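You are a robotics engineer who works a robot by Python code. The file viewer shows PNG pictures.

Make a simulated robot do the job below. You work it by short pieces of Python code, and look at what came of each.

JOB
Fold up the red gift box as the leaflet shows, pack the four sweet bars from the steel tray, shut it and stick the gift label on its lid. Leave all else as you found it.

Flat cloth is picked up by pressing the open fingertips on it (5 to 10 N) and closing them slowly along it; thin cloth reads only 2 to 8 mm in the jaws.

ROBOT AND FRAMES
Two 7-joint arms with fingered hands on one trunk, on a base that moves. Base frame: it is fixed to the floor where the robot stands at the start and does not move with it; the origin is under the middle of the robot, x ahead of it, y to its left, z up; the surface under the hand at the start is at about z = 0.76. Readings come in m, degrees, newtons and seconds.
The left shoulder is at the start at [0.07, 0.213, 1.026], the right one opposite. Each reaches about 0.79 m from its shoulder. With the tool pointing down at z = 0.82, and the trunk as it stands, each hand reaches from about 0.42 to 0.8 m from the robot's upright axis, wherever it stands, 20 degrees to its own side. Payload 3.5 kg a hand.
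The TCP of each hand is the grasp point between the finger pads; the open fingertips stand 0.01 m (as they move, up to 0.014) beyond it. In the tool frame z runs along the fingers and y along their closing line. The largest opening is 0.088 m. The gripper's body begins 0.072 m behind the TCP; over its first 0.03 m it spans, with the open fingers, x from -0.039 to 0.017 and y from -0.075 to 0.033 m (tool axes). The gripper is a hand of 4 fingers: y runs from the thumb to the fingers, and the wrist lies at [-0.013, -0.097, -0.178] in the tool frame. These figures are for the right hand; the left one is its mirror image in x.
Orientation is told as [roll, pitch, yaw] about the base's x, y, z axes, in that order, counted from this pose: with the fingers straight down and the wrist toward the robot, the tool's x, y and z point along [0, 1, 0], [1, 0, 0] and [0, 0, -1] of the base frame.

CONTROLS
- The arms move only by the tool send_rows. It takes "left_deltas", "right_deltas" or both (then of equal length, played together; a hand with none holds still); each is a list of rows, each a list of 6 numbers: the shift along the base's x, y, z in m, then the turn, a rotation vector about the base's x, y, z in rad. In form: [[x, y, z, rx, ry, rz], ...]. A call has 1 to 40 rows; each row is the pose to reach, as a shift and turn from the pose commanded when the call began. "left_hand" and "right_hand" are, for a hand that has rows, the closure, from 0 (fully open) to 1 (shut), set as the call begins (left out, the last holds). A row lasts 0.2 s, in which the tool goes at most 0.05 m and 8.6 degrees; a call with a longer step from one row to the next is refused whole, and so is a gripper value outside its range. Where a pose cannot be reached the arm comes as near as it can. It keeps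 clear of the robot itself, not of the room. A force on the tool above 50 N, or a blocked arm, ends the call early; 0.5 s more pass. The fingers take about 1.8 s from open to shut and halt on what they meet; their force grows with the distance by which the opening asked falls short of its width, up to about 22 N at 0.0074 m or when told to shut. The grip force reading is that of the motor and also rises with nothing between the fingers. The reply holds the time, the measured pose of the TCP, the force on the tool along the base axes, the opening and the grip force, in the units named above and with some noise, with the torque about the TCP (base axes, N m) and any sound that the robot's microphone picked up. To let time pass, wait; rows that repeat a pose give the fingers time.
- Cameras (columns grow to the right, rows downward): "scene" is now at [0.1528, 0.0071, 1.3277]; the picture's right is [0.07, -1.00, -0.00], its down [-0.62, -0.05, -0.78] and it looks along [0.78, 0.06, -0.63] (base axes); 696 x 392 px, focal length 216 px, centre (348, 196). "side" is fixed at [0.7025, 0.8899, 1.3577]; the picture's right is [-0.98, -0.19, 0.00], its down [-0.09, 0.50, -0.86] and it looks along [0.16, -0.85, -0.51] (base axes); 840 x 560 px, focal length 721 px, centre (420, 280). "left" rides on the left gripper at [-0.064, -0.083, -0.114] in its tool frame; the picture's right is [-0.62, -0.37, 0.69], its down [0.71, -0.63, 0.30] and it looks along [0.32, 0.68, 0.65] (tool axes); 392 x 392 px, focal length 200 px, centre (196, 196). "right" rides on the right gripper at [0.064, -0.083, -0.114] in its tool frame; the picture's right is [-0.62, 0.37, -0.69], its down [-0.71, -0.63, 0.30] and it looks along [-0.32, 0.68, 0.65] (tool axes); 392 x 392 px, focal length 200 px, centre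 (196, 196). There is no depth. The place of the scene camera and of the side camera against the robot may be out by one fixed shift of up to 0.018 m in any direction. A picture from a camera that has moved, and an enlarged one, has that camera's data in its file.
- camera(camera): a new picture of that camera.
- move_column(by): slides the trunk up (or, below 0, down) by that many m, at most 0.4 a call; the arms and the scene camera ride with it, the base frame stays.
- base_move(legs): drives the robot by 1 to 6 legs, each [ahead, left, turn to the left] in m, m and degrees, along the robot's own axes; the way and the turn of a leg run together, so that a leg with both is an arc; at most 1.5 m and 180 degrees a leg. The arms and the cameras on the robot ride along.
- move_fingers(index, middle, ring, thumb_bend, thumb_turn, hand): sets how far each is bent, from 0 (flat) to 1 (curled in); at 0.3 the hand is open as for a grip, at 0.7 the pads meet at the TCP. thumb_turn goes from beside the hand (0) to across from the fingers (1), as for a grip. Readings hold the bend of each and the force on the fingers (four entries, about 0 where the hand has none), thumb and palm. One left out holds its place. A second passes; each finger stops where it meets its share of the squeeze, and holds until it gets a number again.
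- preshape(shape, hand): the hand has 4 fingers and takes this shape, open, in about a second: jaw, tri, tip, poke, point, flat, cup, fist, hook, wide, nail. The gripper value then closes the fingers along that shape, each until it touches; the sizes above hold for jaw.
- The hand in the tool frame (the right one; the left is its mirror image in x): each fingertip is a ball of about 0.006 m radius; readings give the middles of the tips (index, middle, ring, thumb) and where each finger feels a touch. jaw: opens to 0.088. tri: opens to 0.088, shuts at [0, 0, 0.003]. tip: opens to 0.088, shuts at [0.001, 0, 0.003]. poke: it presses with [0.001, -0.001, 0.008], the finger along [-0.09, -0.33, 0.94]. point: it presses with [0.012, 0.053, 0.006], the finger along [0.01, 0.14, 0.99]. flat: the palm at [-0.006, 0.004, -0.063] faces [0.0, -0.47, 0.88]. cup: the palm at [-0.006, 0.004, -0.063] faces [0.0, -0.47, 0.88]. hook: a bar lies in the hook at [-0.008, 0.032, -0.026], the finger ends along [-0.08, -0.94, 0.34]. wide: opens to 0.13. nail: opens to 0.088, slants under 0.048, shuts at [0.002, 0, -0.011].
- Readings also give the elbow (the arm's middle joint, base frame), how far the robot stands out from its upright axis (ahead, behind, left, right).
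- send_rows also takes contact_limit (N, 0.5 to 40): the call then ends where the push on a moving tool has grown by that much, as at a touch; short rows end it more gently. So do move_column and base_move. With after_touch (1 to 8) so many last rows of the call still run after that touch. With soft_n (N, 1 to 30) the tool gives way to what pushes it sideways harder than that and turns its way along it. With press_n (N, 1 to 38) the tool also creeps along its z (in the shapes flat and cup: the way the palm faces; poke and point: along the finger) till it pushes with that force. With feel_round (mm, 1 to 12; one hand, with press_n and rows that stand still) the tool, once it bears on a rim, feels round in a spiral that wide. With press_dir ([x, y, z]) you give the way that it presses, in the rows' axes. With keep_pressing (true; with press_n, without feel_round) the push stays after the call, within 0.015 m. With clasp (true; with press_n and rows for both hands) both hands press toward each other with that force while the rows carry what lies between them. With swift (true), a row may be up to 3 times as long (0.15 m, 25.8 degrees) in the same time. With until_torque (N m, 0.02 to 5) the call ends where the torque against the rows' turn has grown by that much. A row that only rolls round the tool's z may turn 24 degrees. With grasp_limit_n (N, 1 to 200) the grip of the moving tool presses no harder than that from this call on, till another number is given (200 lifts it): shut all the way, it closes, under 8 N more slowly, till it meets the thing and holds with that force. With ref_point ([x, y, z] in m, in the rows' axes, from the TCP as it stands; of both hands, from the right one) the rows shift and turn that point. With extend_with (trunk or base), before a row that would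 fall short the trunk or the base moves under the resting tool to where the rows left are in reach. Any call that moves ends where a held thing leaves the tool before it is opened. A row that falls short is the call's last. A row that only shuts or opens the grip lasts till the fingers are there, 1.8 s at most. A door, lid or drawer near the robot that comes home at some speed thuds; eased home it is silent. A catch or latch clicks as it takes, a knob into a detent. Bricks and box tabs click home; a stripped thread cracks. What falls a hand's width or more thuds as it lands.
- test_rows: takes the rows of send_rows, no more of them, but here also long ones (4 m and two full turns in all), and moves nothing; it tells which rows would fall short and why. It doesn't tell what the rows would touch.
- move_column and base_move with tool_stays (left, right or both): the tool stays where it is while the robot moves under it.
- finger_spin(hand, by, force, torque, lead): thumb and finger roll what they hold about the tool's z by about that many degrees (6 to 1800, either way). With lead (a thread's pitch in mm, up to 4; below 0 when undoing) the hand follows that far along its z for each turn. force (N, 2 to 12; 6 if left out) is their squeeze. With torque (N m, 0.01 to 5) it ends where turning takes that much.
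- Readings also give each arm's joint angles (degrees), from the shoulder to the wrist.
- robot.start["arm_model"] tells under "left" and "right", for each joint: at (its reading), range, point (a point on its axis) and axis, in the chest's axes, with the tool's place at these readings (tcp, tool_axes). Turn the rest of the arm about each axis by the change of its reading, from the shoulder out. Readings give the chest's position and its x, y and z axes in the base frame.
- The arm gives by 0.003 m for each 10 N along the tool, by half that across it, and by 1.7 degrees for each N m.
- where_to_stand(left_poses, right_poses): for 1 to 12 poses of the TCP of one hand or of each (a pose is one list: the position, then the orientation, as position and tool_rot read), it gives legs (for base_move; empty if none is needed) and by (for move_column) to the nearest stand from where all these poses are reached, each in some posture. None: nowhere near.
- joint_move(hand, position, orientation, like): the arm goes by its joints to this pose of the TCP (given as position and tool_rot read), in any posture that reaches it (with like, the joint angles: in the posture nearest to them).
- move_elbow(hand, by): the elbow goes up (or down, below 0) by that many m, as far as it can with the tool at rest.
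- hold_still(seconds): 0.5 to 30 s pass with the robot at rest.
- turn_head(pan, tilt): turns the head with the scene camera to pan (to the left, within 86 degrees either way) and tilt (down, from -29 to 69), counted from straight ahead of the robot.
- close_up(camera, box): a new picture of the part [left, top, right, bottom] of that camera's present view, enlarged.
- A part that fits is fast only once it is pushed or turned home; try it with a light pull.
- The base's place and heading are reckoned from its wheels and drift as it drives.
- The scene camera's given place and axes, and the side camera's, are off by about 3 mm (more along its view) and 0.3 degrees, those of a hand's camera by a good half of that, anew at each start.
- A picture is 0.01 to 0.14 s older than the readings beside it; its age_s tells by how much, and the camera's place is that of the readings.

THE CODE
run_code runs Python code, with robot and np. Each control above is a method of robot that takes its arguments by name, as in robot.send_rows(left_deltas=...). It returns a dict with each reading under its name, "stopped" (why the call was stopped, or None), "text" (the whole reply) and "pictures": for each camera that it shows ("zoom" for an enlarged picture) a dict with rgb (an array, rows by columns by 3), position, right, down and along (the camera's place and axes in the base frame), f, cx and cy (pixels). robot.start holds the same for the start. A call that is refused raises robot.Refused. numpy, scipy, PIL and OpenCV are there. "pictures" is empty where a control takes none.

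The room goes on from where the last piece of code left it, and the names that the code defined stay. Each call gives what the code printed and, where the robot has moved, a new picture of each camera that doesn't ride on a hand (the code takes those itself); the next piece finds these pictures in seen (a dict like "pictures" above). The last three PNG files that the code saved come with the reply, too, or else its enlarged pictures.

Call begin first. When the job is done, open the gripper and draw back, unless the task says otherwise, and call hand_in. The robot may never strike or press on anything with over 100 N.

Request:
begin()

```text
The code runs in /workdir/runs/start0.
time_s: 0.0
left_position: [0.4388, 0.1808, 0.884]
left_tool_rot: [0.0, 0.2, 0.1]
left_ft_force: [0.7, -0.5, -0.3]
left_wrist_torque: [0.0, 0.0, 0.03]
left_gripper_width: 0.0874
left_grasp_force: 0.1
left_shape: jaw
left_bend: [0.3, 0.3, 0.3, 0.3, 0.97]
left_finger forces: [0.1, 0.0, 0.0, 0.0, 0.0, 0.0]
left_fingertips: [[-0.0047, 0.049, 0.0027], [0.0085, 0.0507, 0.0028], [0.0228, 0.05, 0.0002], [-0.0004, -0.0501, 0.0009]]
left_joint angles: [165.4, 0.9, 6.3, 136.7, 5.6, 8.1, 3.9]
left_elbow: [0.1719, 0.2144, 1.3039]
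right_position: [0.4816, -0.2501, 0.9465]
right_tool_rot: [0.0, 0.2, 0.0]
right_ft_force: [0.3, 0.6, 0.3]
right_wrist_torque: [0.0, 0.0, 0.01]
right_gripper_width: 0.0878
right_grasp_force: 0.1
right_shape: jaw
right_bend: [0.3, 0.3, 0.3, 0.3, 0.97]
right_finger forces: [0.1, 0.0, 0.0, 0.0, 0.0, 0.0]
right_fingertips: [[0.005, 0.0488, 0.0025], [-0.0089, 0.0495, 0.0038], [-0.0234, 0.0498, 0.0003], [-0.0003, -0.0502, 0.0015]]
right_joint angles: [169.9, 9.8, -3.3, 123.1, 4.3, -9.1, -10.1]
right_elbow: [0.1462, -0.2633, 1.3071]
trunk travel left (down, up): [-0.589, 0.251]
robot x, y, heading: [0.0013, 0.0034, 0.2]
stands out: [0.546, 0.265, 0.268, 0.318]
chest position: [0.0029, 0.0, 1.0255]
chest axes: [[1.0, 0.0, -0.0023], [0.0, 1.0, 0.0003], [0.0023, -0.0003, 1.0]]
head pan, tilt: [4.3, 38.6]
at 0 s; pictures: scene, side
```

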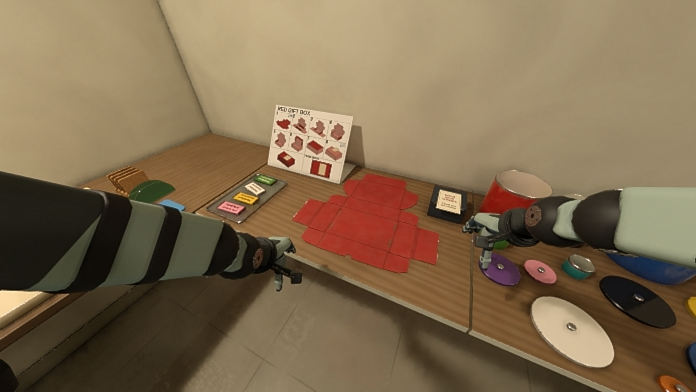

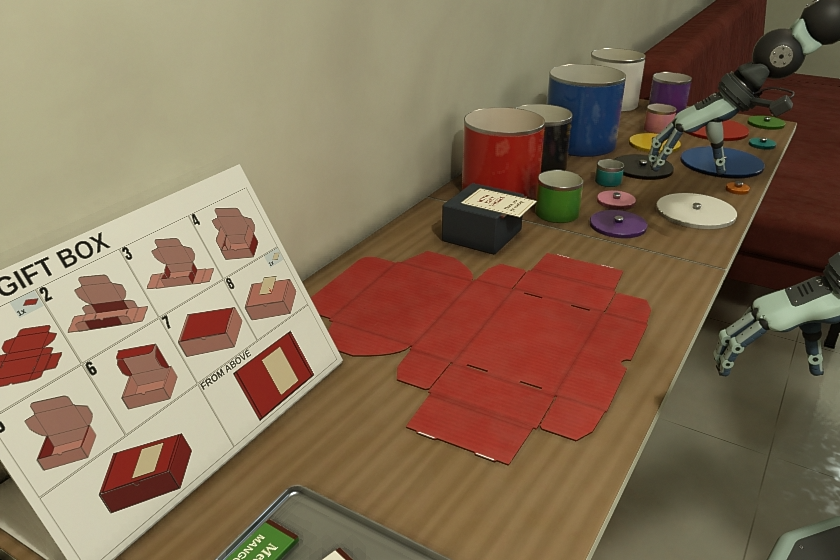

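```python
from PIL import Image
def save(p,name,scale=1):
    im=Image.fromarray(p['rgb'])
    if scale!=1: im=im.resize((int(im.width*scale),int(im.height*scale)),Image.LANCZOS)
    im.save(name)
r=robot.close_up(camera='scene',box=[260,95,365,190]); save(r['pictures']['zoom'],'a.png'); print(r['text'])
r=robot.close_up(camera='side',box=[0,160,350,560]); save(r['pictures']['zoom'],'b.png')
r=robot.close_up(camera='side',box=[300,230,680,490]); save(r['pictures']['zoom'],'c.png')
print(r['pictures']['zoom']['rgb'].shape)
print(robot.start['arm_model'])
```

```text
4.13 times; it has an f, cx and cy of its own
(560, 840, 3)
{'left': {'at': [165.43, 0.95, 6.27, 136.67, 5.56, 8.07, 3.95], 'range': [[-66.0, 170.0], [-23.0, 147.0], [-147.0, 147.0], [2.0, 144.0], [-84.0, 84.0], [-115.0, 115.0], [-172.0, 172.0]], 'point': [[0.0676, 0.1457, 0.0003], [0.0676, 0.2132, 0.0003], [0.0897, 0.2147, 0.086], [0.169, 0.215, 0.2789], [0.3005, 0.1937, 0.0994], [0.3357, 0.1944, 0.0363], [0.369, 0.1944, -0.0075]], 'axis': [[0.0, -1.0, 0.0003], [-0.9684, 0.0001, 0.2493], [-0.2492, -0.0168, -0.9683], [0.1017, 0.9939, -0.0435], [0.8716, -0.068, 0.4855], [-0.0548, -0.9976, -0.0413], [-0.6047, 0.0002, 0.7964]], 'slides': [False, False, False, False, False, False, False], 'tcp': [0.4332, 0.1817, -0.1412], 'tool_axes': [[0.0, 1.0, -0.0003], [1.0, 0.0, 0.0036], [0.0036, -0.0003, -1.0]]}, 'right': {'at': [169.89, 9.81, -3.28, 123.06, 4.29, -9.1, -10.12], 'range': [[-66.0, 170.0], [-23.0, 147.0], [-147.0, 147.0], [2.0, 144.0], [-84.0, 84.0], [-115.0, 115.0], [-172.0, 172.0]], 'point': [[0.0676, -0.1451, 0.0004], [0.0676, -0.2126, 0.0004], [0.0827, -0.2276, 0.0863], [0.1464, -0.2644, 0.2815], [0.3277, -0.2593, 0.1509], [0.3798, -0.2614, 0.1009], [0.413, -0.2614, 0.0571]], 'axis': [[0.0, -1.0, 0.0003],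 [0.9849, -0.0001, -0.1732], [0.1706, -0.1701, 0.9705], [0.0858, 0.9838, 0.1573], [-0.6785, 0.1733, -0.7138], [-0.1402, -0.9845, -0.1058], [0.6046, -0.0005, -0.7965]], 'slides': [False, False, False, False, False, False, False], 'tcp': [0.4773, -0.2489, -0.0766], 'tool_axes': [[0.0003, 1.0, -0.0004], [1.0, -0.0003, 0.0035], [0.0035, -0.0004, -1.0]]}}
at 0 s; pictures: a.png, b.png, c.png
```

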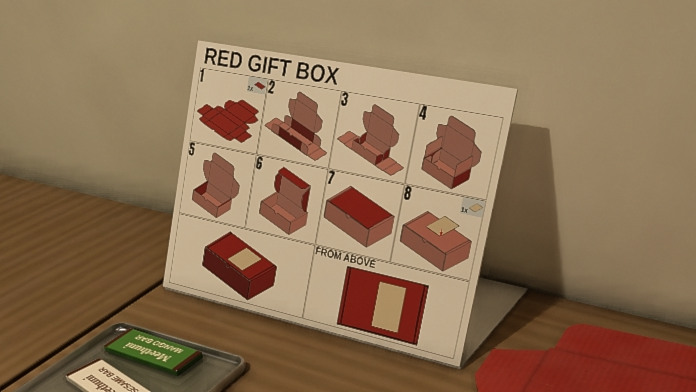

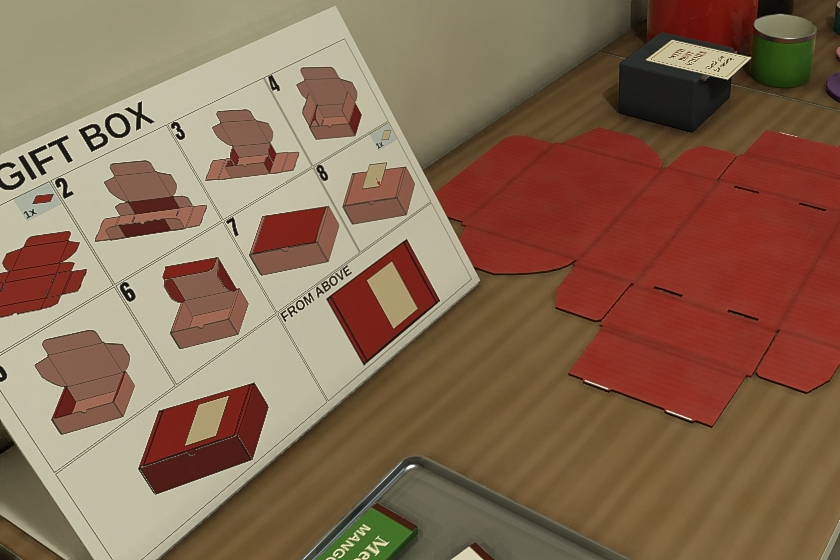

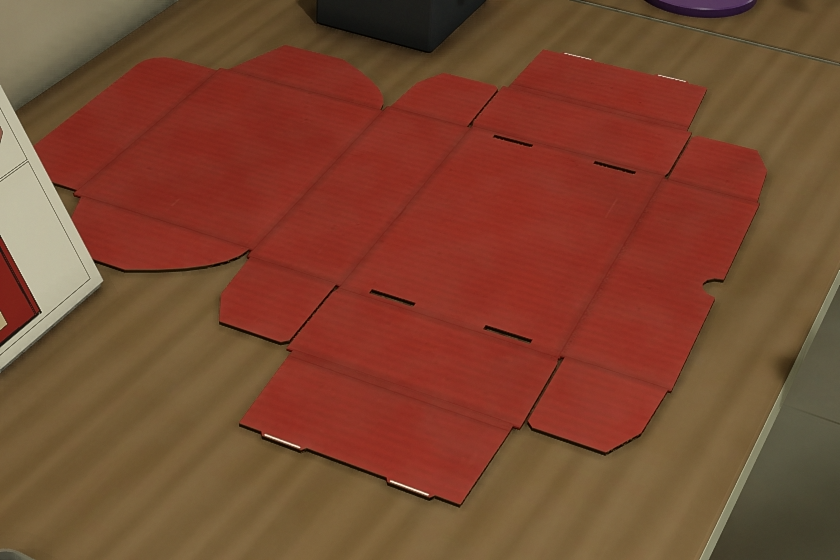

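```python
r=robot.close_up(camera='side',box=[50,225,190,365]); save(r['pictures']['zoom'],'a.png',1.5); print(r['text'])
r=robot.close_up(camera='side',box=[135,195,305,335]); save(r['pictures']['zoom'],'b.png',1.5)
r=robot.close_up(camera='side',box=[10,330,200,480]); save(r['pictures']['zoom'],'c.png',1.5)
```

```text
4.00 times; it has an f, cx and cy of its own
at 0 s; pictures: a.png, b.png, c.png
```

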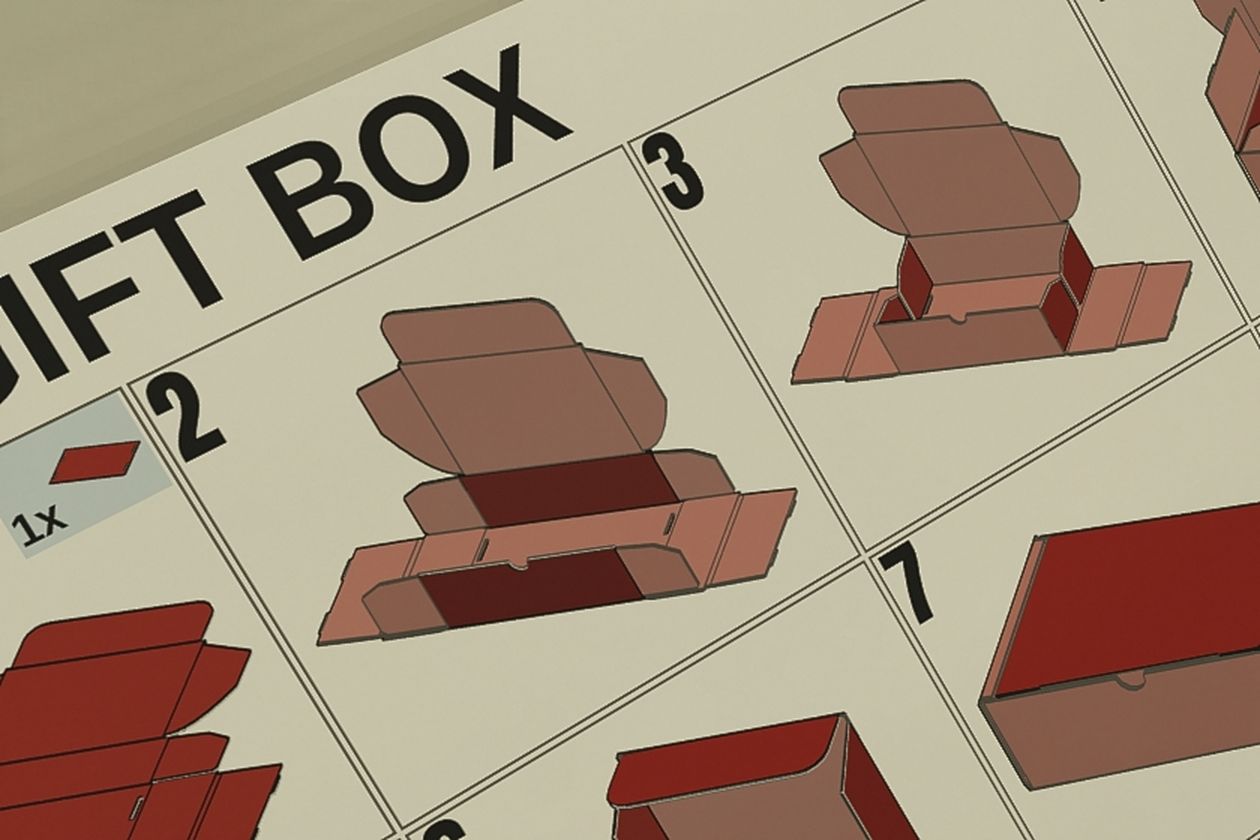

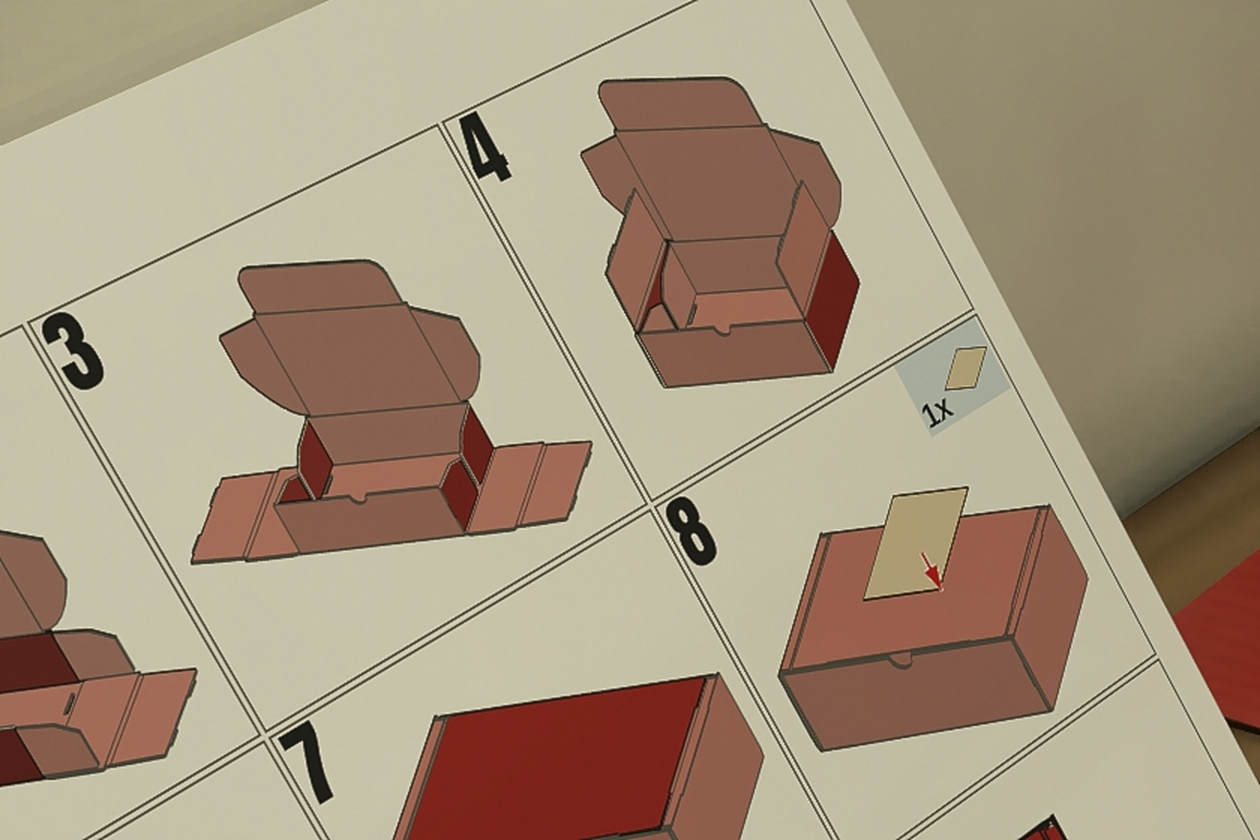

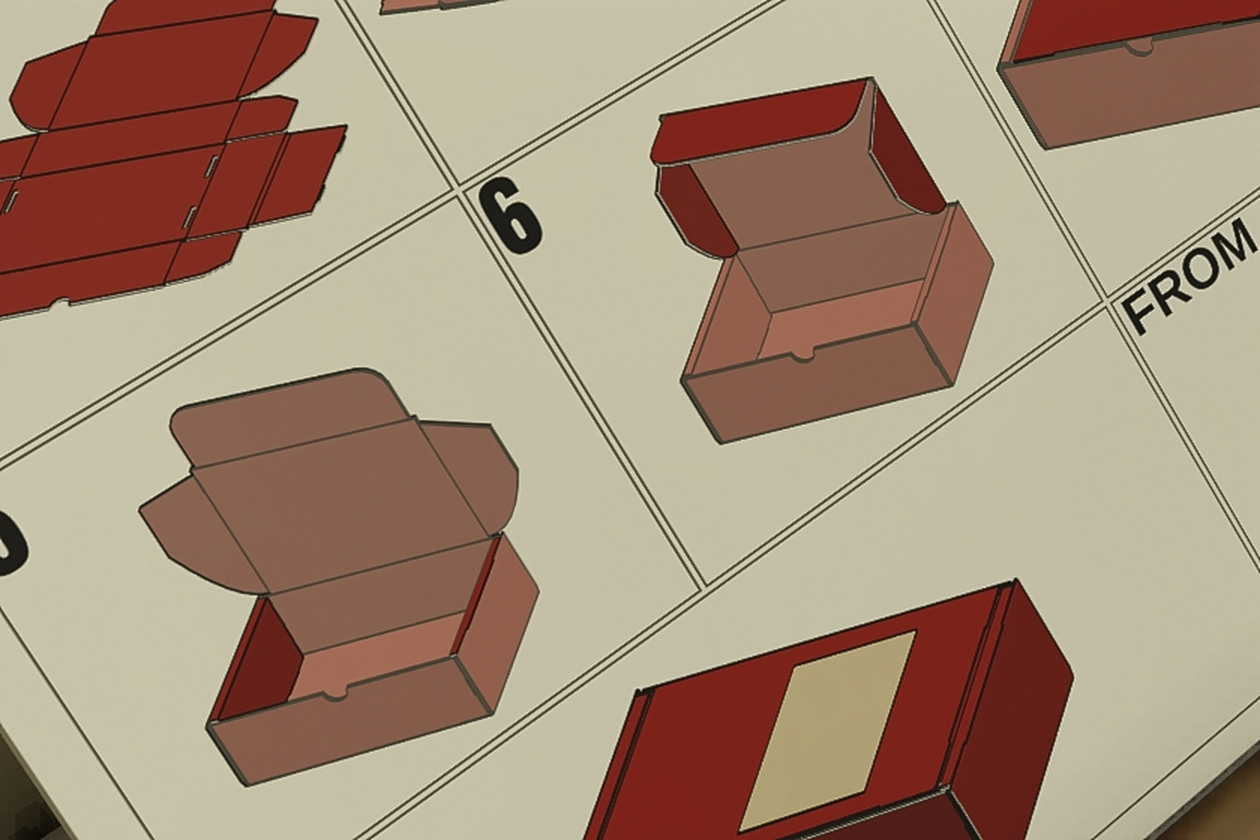

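```python
r=robot.close_up(camera='side',box=[80,290,330,530]); save(r['pictures']['zoom'],'a.png',1.5); print(r['text'])
r=robot.close_up(camera='side',box=[420,160,570,270]); save(r['pictures']['zoom'],'b.png',1)
r=robot.close_up(camera='scene',box=[190,160,310,235]); save(r['pictures']['zoom'],'c.png',1.5)
```

```text
2.33 times; it has an f, cx and cy of its own
at 0 s; pictures: a.png, b.png, c.png
```

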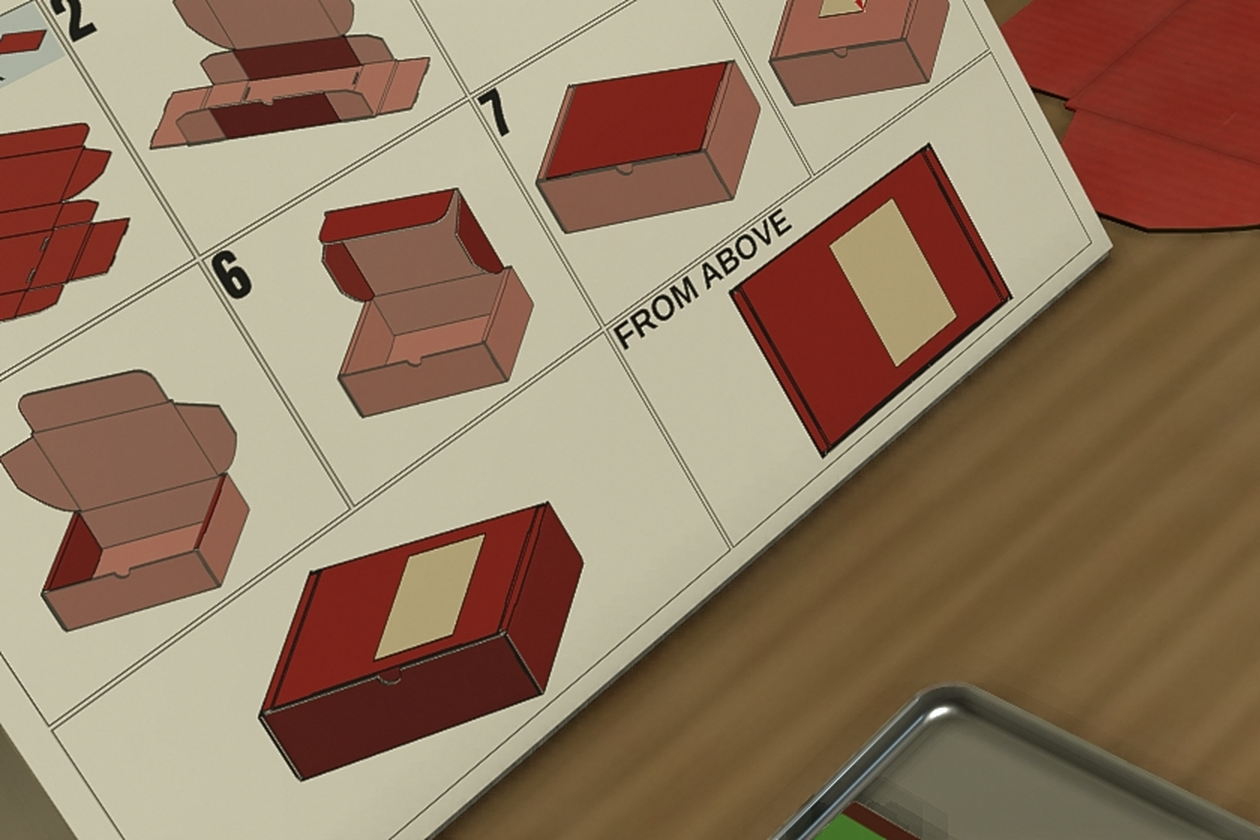

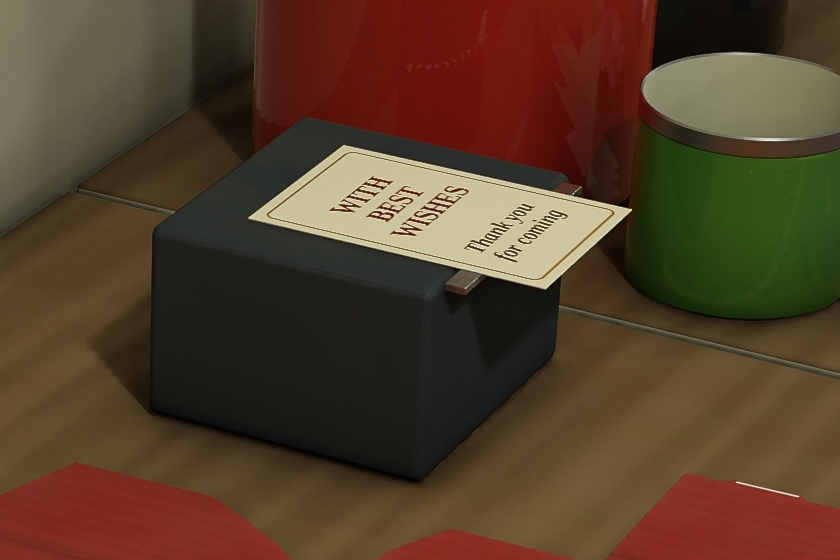

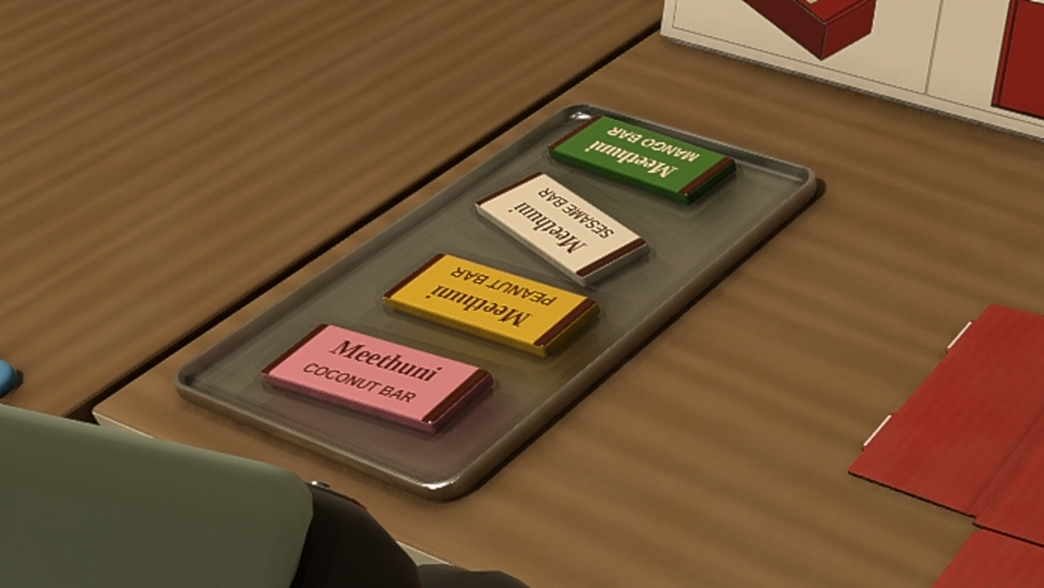

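```python
import cv2
from scipy.spatial.transform import Rotation as Rot
def ray(p,u,v):
    d=np.array(p['along'])+np.array(p['right'])*(u-p['cx'])/p['f']+np.array(p['down'])*(v-p['cy'])/p['f']
    return np.array(p['position']),d/np.linalg.norm(d)
def bp(p,u,v,z):
    o,d=ray(p,u,v); return o+d*(z-o[2])/d[2]
def proj(p,P):
    d=np.asarray(P,float)-np.array(p['position'])
    zz=d@np.array(p['along'])
    return np.stack([p['cx']+p['f']*(d@np.array(p['right']))/zz,p['cy']+p['f']*(d@np.array(p['down']))/zz],-1)
def ortho(p,z,x0,x1,y0,y1,res=0.001,grid=0.05):
    # up = +x, left=+y
    xs=np.arange(x1,x0,-res); ys=np.arange(y1,y0,-res)
    X,Y=np.meshgrid(xs,ys,indexing='ij')
    P=np.stack([X,Y,np.full_like(X,z)],-1)
    uv=proj(p,P).astype(np.float32)
    im=cv2.remap(p['rgb'],uv[...,0],uv[...,1],cv2.INTER_CUBIC)
    im=np.ascontiguousarray(im)
    if grid:
        ov=im.copy()
        for x in np.arange(np.ceil(x0/grid)*grid,x1,grid):
            r=int(round((x1-x)/res)); cv2.line(ov,(0,r),(im.shape[1],r),(0,255,255),1)
        for y in np.arange(np.ceil(y0/grid)*grid,y1,grid):
            c=int(round((y1-y)/res)); cv2.line(ov,(c,0),(c,im.shape[0]),(0,255,255),1)
        im=cv2.addWeighted(ov,0.3,im,0.7,0)
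        for x in np.arange(np.ceil(x0/grid)*grid,x1,grid):
            r=int(round((x1-x)/res)); cv2.putText(im,'%.2f'%x,(2,r-2),0,0.4,(255,255,255),1)
        for y in np.arange(np.ceil(y0/grid)*grid,y1,grid):
            c=int(round((y1-y)/res)); cv2.putText(im,'%.2f'%y,(c+2,12),0,0.4,(255,255,255),1)
    return im
S=robot.start['pictures']
print({k:(v['position'],v['f']) for k,v in S.items()})
Image.fromarray(ortho(S['side'],0.76,0.35,1.15,-0.45,0.65)).save('a.png')
Image.fromarray(ortho(S['scene'],0.76,0.35,1.15,-0.45,0.65)).save('b.png')
```

```text
{'scene': (array([0.1528, 0.0071, 1.3277]), 216.3), 'right': (array([ 0.3977, -0.1858,  1.0604]), 200.3), 'left': (array([0.3547, 0.1164, 0.9954]), 200.3), 'side': (array([0.7025, 0.8899, 1.3577]), 721.3)}
at 0 s; pictures: a.png, b.png
```

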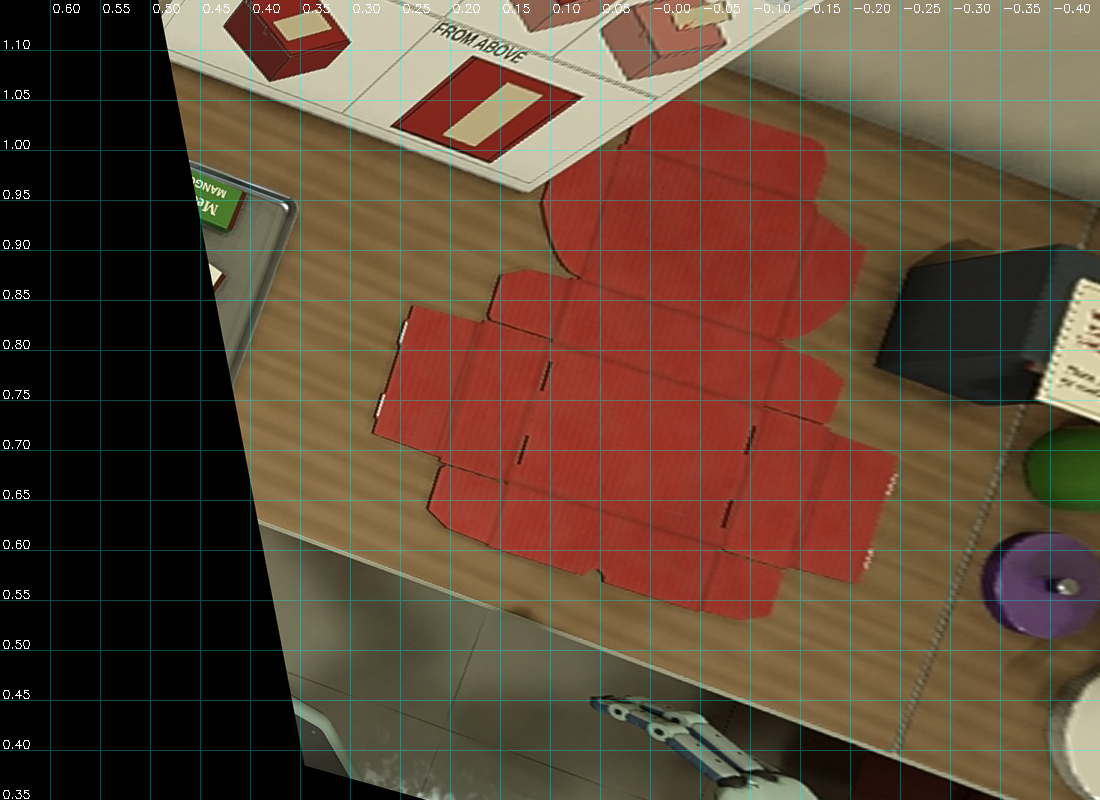

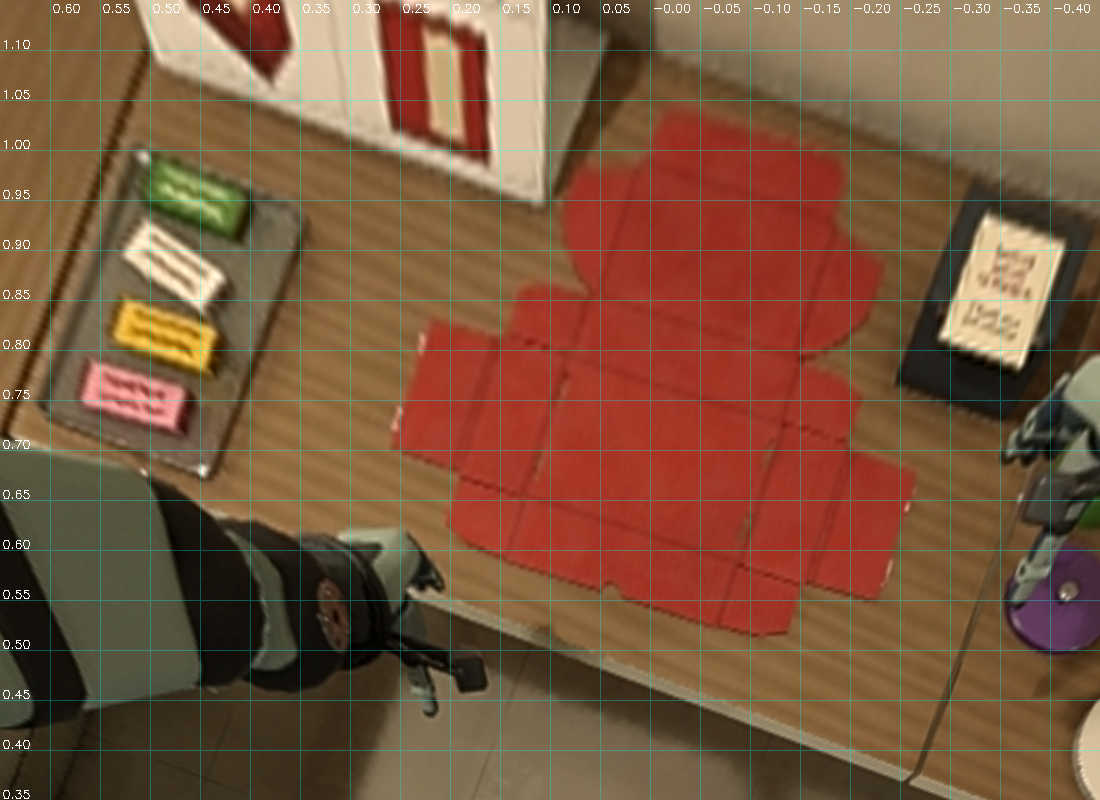

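```python
import time
r=robot.close_up(camera='side',box=[690,230,840,390]); save(r['pictures']['zoom'],'a.png',1.2)
r=robot.close_up(camera='side',box=[390,350,560,480]); save(r['pictures']['zoom'],'b.png',1.4)
a=robot.camera(camera='left')['pictures']['left']; b=robot.camera(camera='right')['pictures']['right']
Image.fromarray(np.hstack([a['rgb'],b['rgb']])).resize((1568,784),Image.LANCZOS).save('c.png')
print([k for k in robot.start]); print([m for m in dir(robot) if not m.startswith('_')])
```

```text
['stopped', 'text', 'time_s', 'left_position', 'left_tool_rot', 'left_ft_force', 'left_wrist_torque', 'left_gripper_width', 'left_grasp_force', 'left_shape', 'left_bend', 'left_finger forces', 'left_fingertips', 'left_joint angles', 'left_elbow', 'right_position', 'right_tool_rot', 'right_ft_force', 'right_wrist_torque', 'right_gripper_width', 'right_grasp_force', 'right_shape', 'right_bend', 'right_finger forces', 'right_fingertips', 'right_joint angles', 'right_elbow', 'trunk travel left (down, up)', 'robot x, y, heading', 'stands out', 'chest position', 'chest axes', 'head pan, tilt', 'pictures', 'arm_model']
['Refused', 'start']
at 0 s; pictures: a.png, b.png, c.png
```

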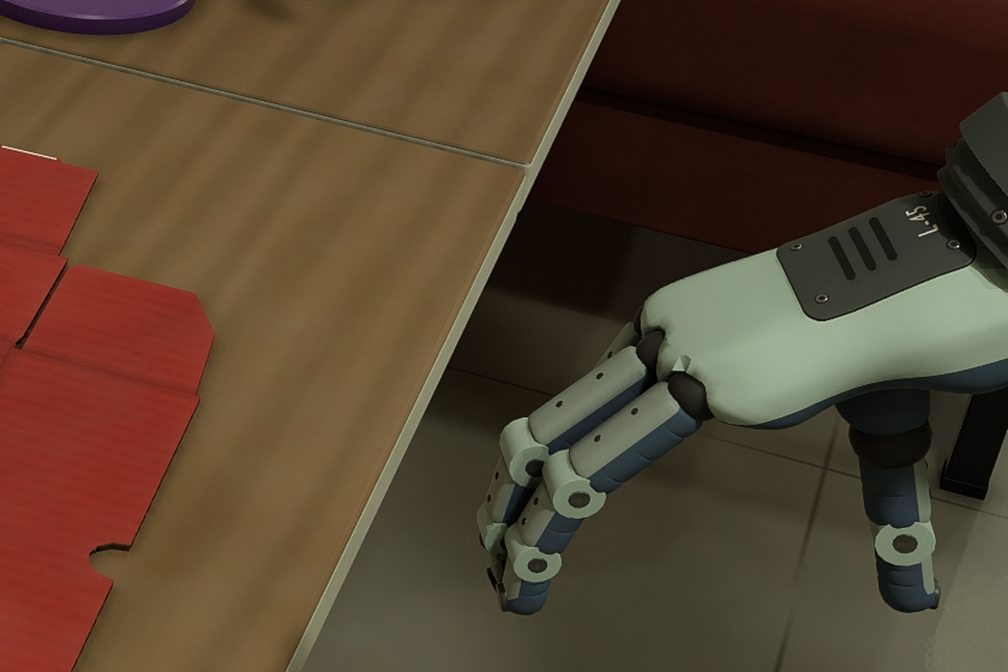

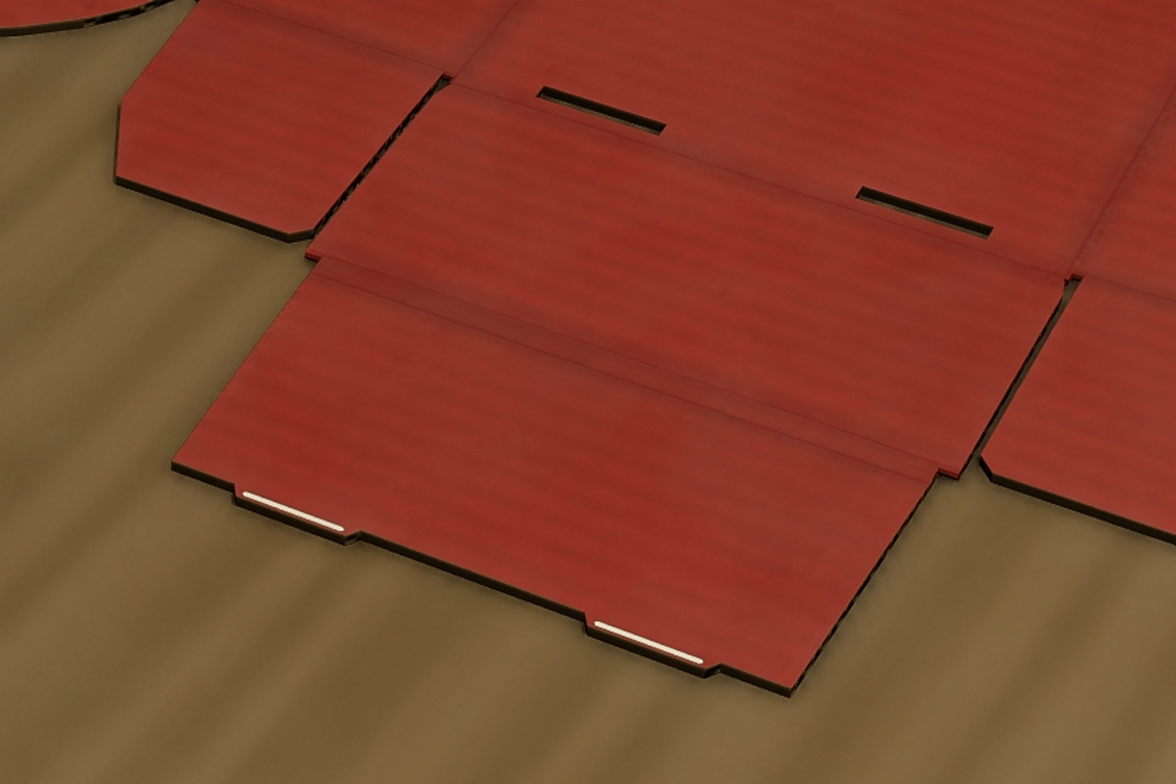

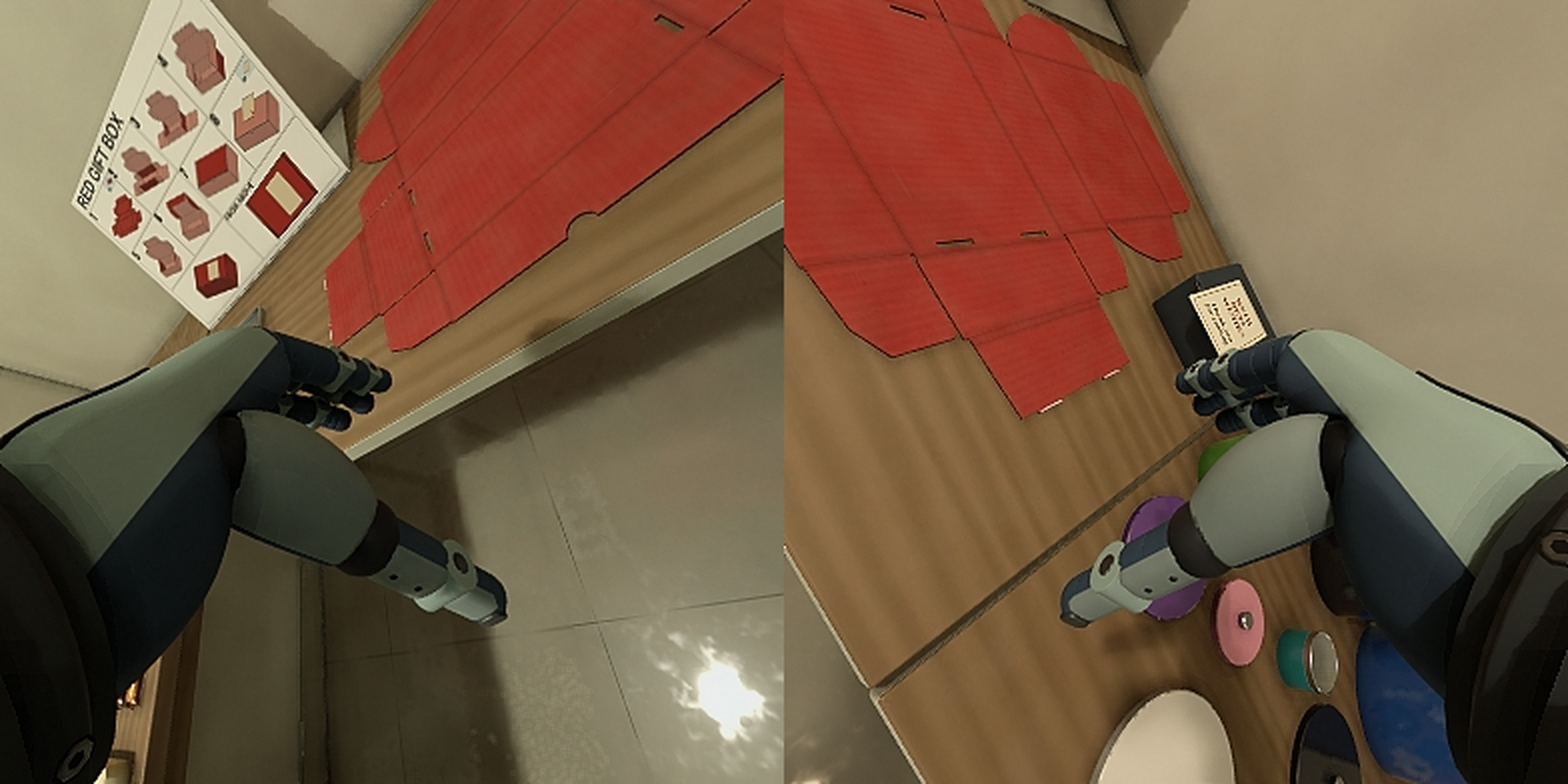

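```python
ims=[]
for pan,tilt in [(60,55),(0,69),(-60,55)]:
    r=robot.turn_head(pan=pan,tilt=tilt)
    ims.append(robot.camera(camera='scene')['pictures']['scene']['rgb'])
Image.fromarray(np.vstack(ims)).save('a.png')
r=robot.turn_head(pan=0,tilt=45)
print(r['text'])
```

```text
time_s: 6.8
left_position: [0.4386, 0.181, 0.8839]
left_tool_rot: [0.0, 0.2, 0.1]
left_ft_force: [0.4, -0.6, -0.5]
left_wrist_torque: [-0.01, 0.0, 0.0]
left_gripper_width: 0.0874
left_grasp_force: 0.0
left_shape: jaw
left_bend: [0.3, 0.3, 0.3, 0.3, 0.97]
left_finger forces: [0.0, 0.1, 0.0, 0.0, 0.1, 0.1]
left_fingertips: [[-0.0047, 0.049, 0.0027], [0.0085, 0.0507, 0.0028], [0.0228, 0.05, 0.0002], [-0.0004, -0.0501, 0.0009]]
left_joint angles: [165.4, 1.0, 6.2, 136.7, 5.6, 8.0, 3.9]
left_elbow: [0.1719, 0.2144, 1.3039]
right_position: [0.4816, -0.2505, 0.9467]
right_tool_rot: [0.0, 0.2, 0.0]
right_ft_force: [-0.1, 0.0, 0.3]
right_wrist_torque: [0.02, -0.03, 0.04]
right_gripper_width: 0.0878
right_grasp_force: 0.1
right_shape: jaw
right_bend: [0.3, 0.3, 0.3, 0.3, 0.97]
right_finger forces: [0.0, 0.0, 0.0, 0.0, 0.0, 0.0]
right_fingertips: [[0.005, 0.0488, 0.0025], [-0.0089, 0.0495, 0.0038], [-0.0234, 0.0498, 0.0003], [-0.0003, -0.0502, 0.0015]]
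right_joint angles: [169.9, 9.8, -3.3, 123.0, 4.3, -9.3, -10.2]
right_elbow: [0.1462, -0.2633, 1.3071]
trunk travel left (down, up): [-0.589, 0.251]
robot x, y, heading: [0.0013, 0.0034, 0.2]
stands out: [0.546, 0.265, 0.268, 0.318]
chest position: [0.0029, 0.0, 1.0255]
chest axes: [[1.0, 0.0, -0.0023], [0.0, 1.0, 0.0003], [0.0023, -0.0003, 1.0]]
head pan, tilt: [0.0, 44.9]
at 7 s; pictures: scene, side, a.png
```

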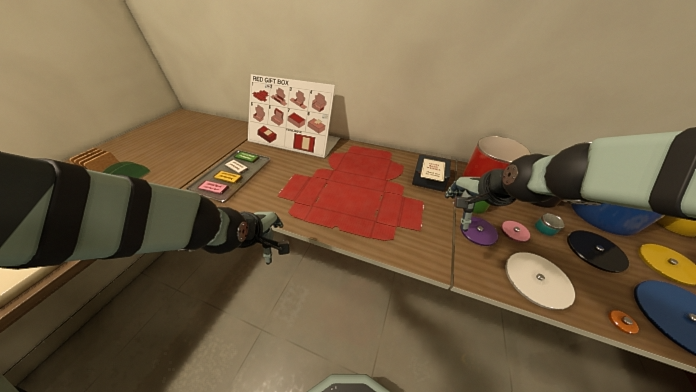

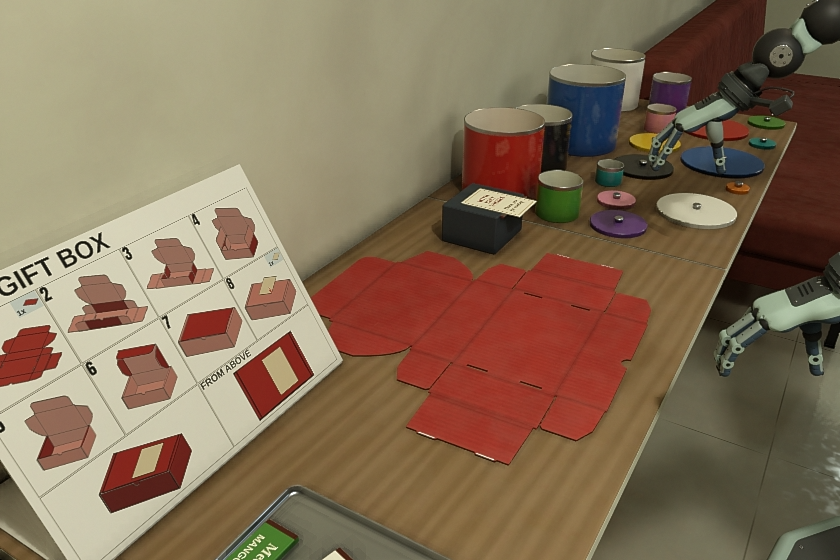

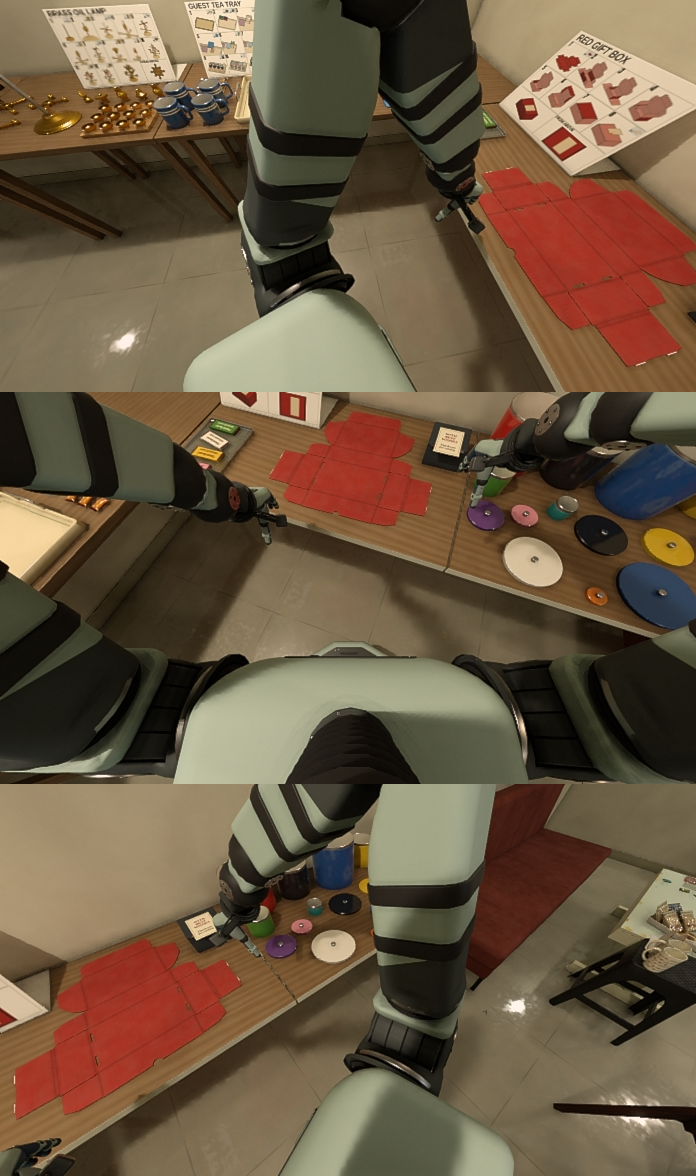

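```python
r=robot.move_column(by=0.15)
r=robot.base_move(legs=[[0.0,0.0,-17.5]])
print(r['robot x, y, heading'],r['stopped'])
x,y,h=r['robot x, y, heading']; h=np.radians(h)
d=np.array([0.147-x,0.182-y]); a=d@[np.cos(h),np.sin(h)]; l=d@[-np.sin(h),np.cos(h)]
print(a,l)
r=robot.base_move(legs=[[float(a),float(l),0]])
print(r['text'])
```

```text
[0.0005, -0.0003, -17.7] None
0.0841396799969335 0.2182110314581131
time_s: 13.1
left_position: [0.6221, 0.2236, 1.032]
left_tool_rot: [0.0, 0.2, -17.4]
left_ft_force: [0.0, 0.3, -0.6]
left_wrist_torque: [-0.04, 0.02, -0.02]
left_gripper_width: 0.0874
left_grasp_force: 0.0
left_shape: jaw
left_bend: [0.3, 0.3, 0.3, 0.3, 0.97]
left_finger forces: [0.0, 0.0, 0.1, 0.1, 0.0, 0.0]
left_fingertips: [[-0.0047, 0.049, 0.0027], [0.0085, 0.0507, 0.0028], [0.0228, 0.05, 0.0002], [-0.0004, -0.0501, 0.0009]]
left_joint angles: [165.5, 1.1, 6.3, 136.7, 5.7, 7.9, 3.8]
left_elbow: [0.3796, 0.3368, 1.4536]
right_position: [0.5349, -0.2003, 1.0957]
right_tool_rot: [0.0, 0.2, -17.4]
right_ft_force: [0.6, 0.3, -0.4]
right_wrist_torque: [0.0, 0.0, 0.0]
right_gripper_width: 0.0878
right_grasp_force: 0.1
right_shape: jaw
right_bend: [0.3, 0.3, 0.3, 0.3, 0.97]
right_finger forces: [0.0, 0.0, 0.1, 0.1, 0.1, 0.0]
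right_fingertips: [[0.005, 0.0488, 0.0025], [-0.0089, 0.0495, 0.0038], [-0.0234, 0.0498, 0.0003], [-0.0003, -0.0502, 0.0015]]
right_joint angles: [170.0, 9.9, -3.1, 123.1, 4.5, -9.3, -10.1]
right_elbow: [0.2122, -0.1164, 1.4574]
trunk travel left (down, up): [-0.739, 0.101]
robot x, y, heading: [0.1479, 0.1822, -17.5]
stands out: [0.546, 0.265, 0.268, 0.319]
chest position: [0.1535, 0.1798, 1.1742]
chest axes: [[0.9542, -0.299, -0.0022], [0.299, 0.9542, 0.0004], [0.002, -0.001, 1.0]]
head pan, tilt: [0.1, 44.9]
at 13 s; pictures: scene, side
```

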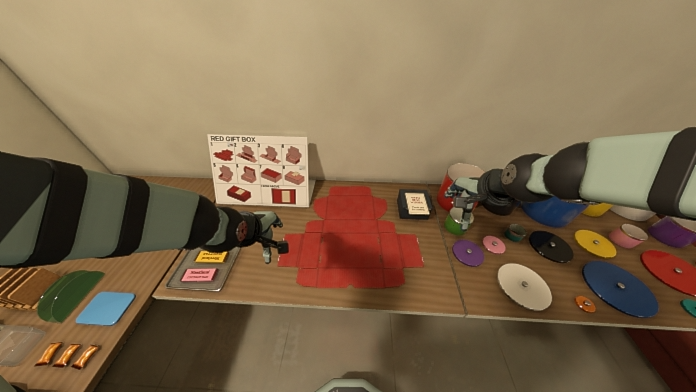

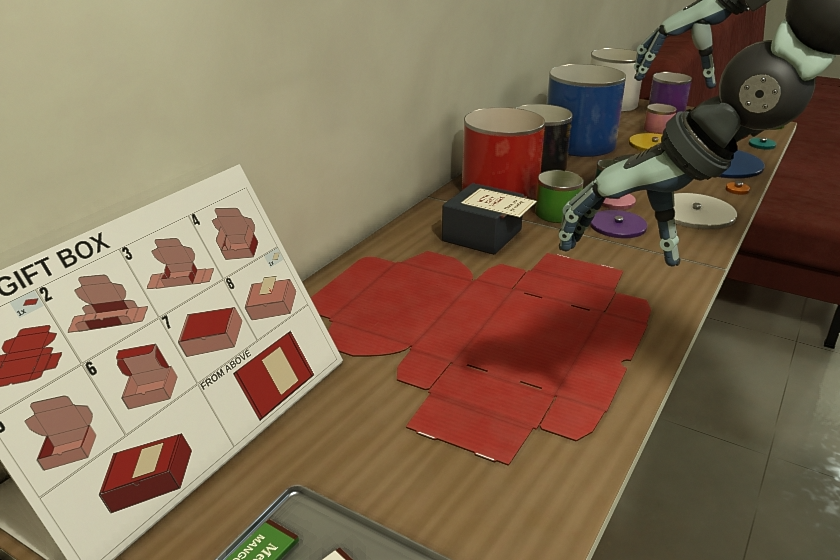

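```python
HD=np.radians(-17.5); RW=Rot.from_euler('z',HD).as_matrix(); OW=np.array([0.70,0.008,0.0])
R0=np.array([[0,1,0],[1,0,0],[0,0,-1]],float).T
def w2b(p): return np.asarray(p,float)@RW.T+OW
def b2w(p): return (np.asarray(p,float)-OW)@RW
def RR(roll=0,pitch=0,yaw=0): return Rot.from_euler('xyz',[roll,pitch,yaw],degrees=True).as_matrix()@R0
def eul(R): return Rot.from_matrix(R@R0.T).as_euler('xyz',degrees=True)
ST={}
def upd(r):
    for k,v in r.items():
        if k!='pictures': ST[k]=v
    return r
upd(r)
def pose(h): # in W
    return b2w(ST[h+'_position']), RW.T@RR(*ST[h+'_tool_rot'])
def tips(h):
    p,R=pose(h); return p+np.array(ST[h+'_fingertips'])@R.T
def force(h): return np.array(ST[h+'_ft_force'])@RW
def camW(p):
    q=dict(p); q['position']=b2w(p['position'])
    for k in('right','down','along'): q[k]=np.array(p[k])@RW
    return q
def cam(n): return camW(robot.camera(camera=n)['pictures'][n])
def zoom(n,box): return camW(robot.close_up(camera=n,box=[int(round(b)) for b in box])['pictures']['zoom'])
LAST={}
def zat(n,P,half=0.1):
    c=cam(n); uv=proj(c,P); d=(np.asarray(P)-c['position'])@c['along']; s=half*c['f']/d
    H,W=c['rgb'].shape[:2]; sx=s*W/H
    sx=min(sx,W/2); s=min(s,H/2)
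    cx=np.clip(uv[0],sx,W-sx); cy=np.clip(uv[1],s,H-s)
    z=zoom(n,[cx-sx,cy-s,cx+sx,cy+s]); LAST[n]=z; return z
def show(h=None):
    np.set_printoptions(precision=4,suppress=True,linewidth=160)
    for k in ([h] if h else ['left','right']):
        p,R=pose(k); print(k,'p',p,'rpy',eul(R).round(1),'F',force(k).round(1),'ff',ST[k+'_finger forces'],'w',ST[k+'_gripper_width'],ST[k+'_shape'])
    if ST.get('stopped'): print('STOPPED',ST['stopped'])
    for l in ST['text'].split('\n'):
        if 'sound' in l or 'hear' in l or 'click' in l or 'thud' in l: print('SOUND',l)
ims=[]
for sh,cl in [('nail',0),('nail',0.6),('nail',1),('poke',None),('point',None),('flat',None)]:
    if cl in(0,None): r=upd(robot.preshape(shape=sh,hand='left'))
    else: r=upd(robot.send_rows(left_deltas=[[0]*6]*3,left_hand=cl))
    print(sh,cl,ST['left_fingertips'],ST['left_bend'],ST['left_gripper_width'],ST['left_position'])
    z=zoom('side',[540,120,720,290]); ims.append(z['rgb'][:,100:740])
Image.fromarray(np.vstack([np.hstack(ims[:3]),np.hstack(ims[3:])])).save('a.png')
```

```text
nail 0 [[-0.0015, 0.049, 0.0015], [0.007, -0.0023, -0.0378], [0.022, -0.0062, -0.0439], [-0.0004, -0.0501, 0.0009]] [0.3, 0.92, 0.93, 0.33, 0.97] 0.0874 [0.6223, 0.2234, 1.032]
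nail 0.6 [[-0.0009, 0.024, -0.011], [0.0059, -0.0039, -0.0394], [0.0204, -0.0061, -0.0458], [-0.0008, -0.0237, -0.0119]] [0.63, 0.93, 0.95, 0.42, 1.0] 0.0362 [0.6218, 0.2246, 1.0338]
nail 1 [[-0.0043, 0.0023, -0.0108], [0.0068, -0.0027, -0.0424], [0.0205, -0.0068, -0.0486], [-0.0021, -0.0059, -0.0118]] [0.76, 0.95, 0.97, 0.55, 1.0] 0.0 [0.6217, 0.2246, 1.0337]
poke None [[-0.003, 0.0026, 0.0033], [0.0082, -0.0034, -0.0351], [0.0213, -0.0055, -0.0393], [-0.0093, 0.0012, -0.0332]] [0.7, 0.9, 0.91, 1.0, 0.94] 0.0 [0.6217, 0.2246, 1.0337]
point None [[-0.0111, 0.0541, -0.0009], [0.0086, -0.0069, -0.0438], [0.0213, -0.009, -0.0475], [-0.0159, 0.028, -0.0231]] [0.28, 0.97, 0.96, 1.0, 0.61] 0.0 [0.6217, 0.2246, 1.0337]
flat None [[-0.0098, 0.0794, -0.0188], [0.0099, 0.0819, -0.0095], [0.027, 0.0735, -0.0128], [-0.0348, 0.0466, -0.0401]] [0.01, 0.06, 0.08, 0.34, 0.16] 0.0808 [0.6217, 0.2246, 1.0336]
at 23 s; pictures: scene, side, a.png
```

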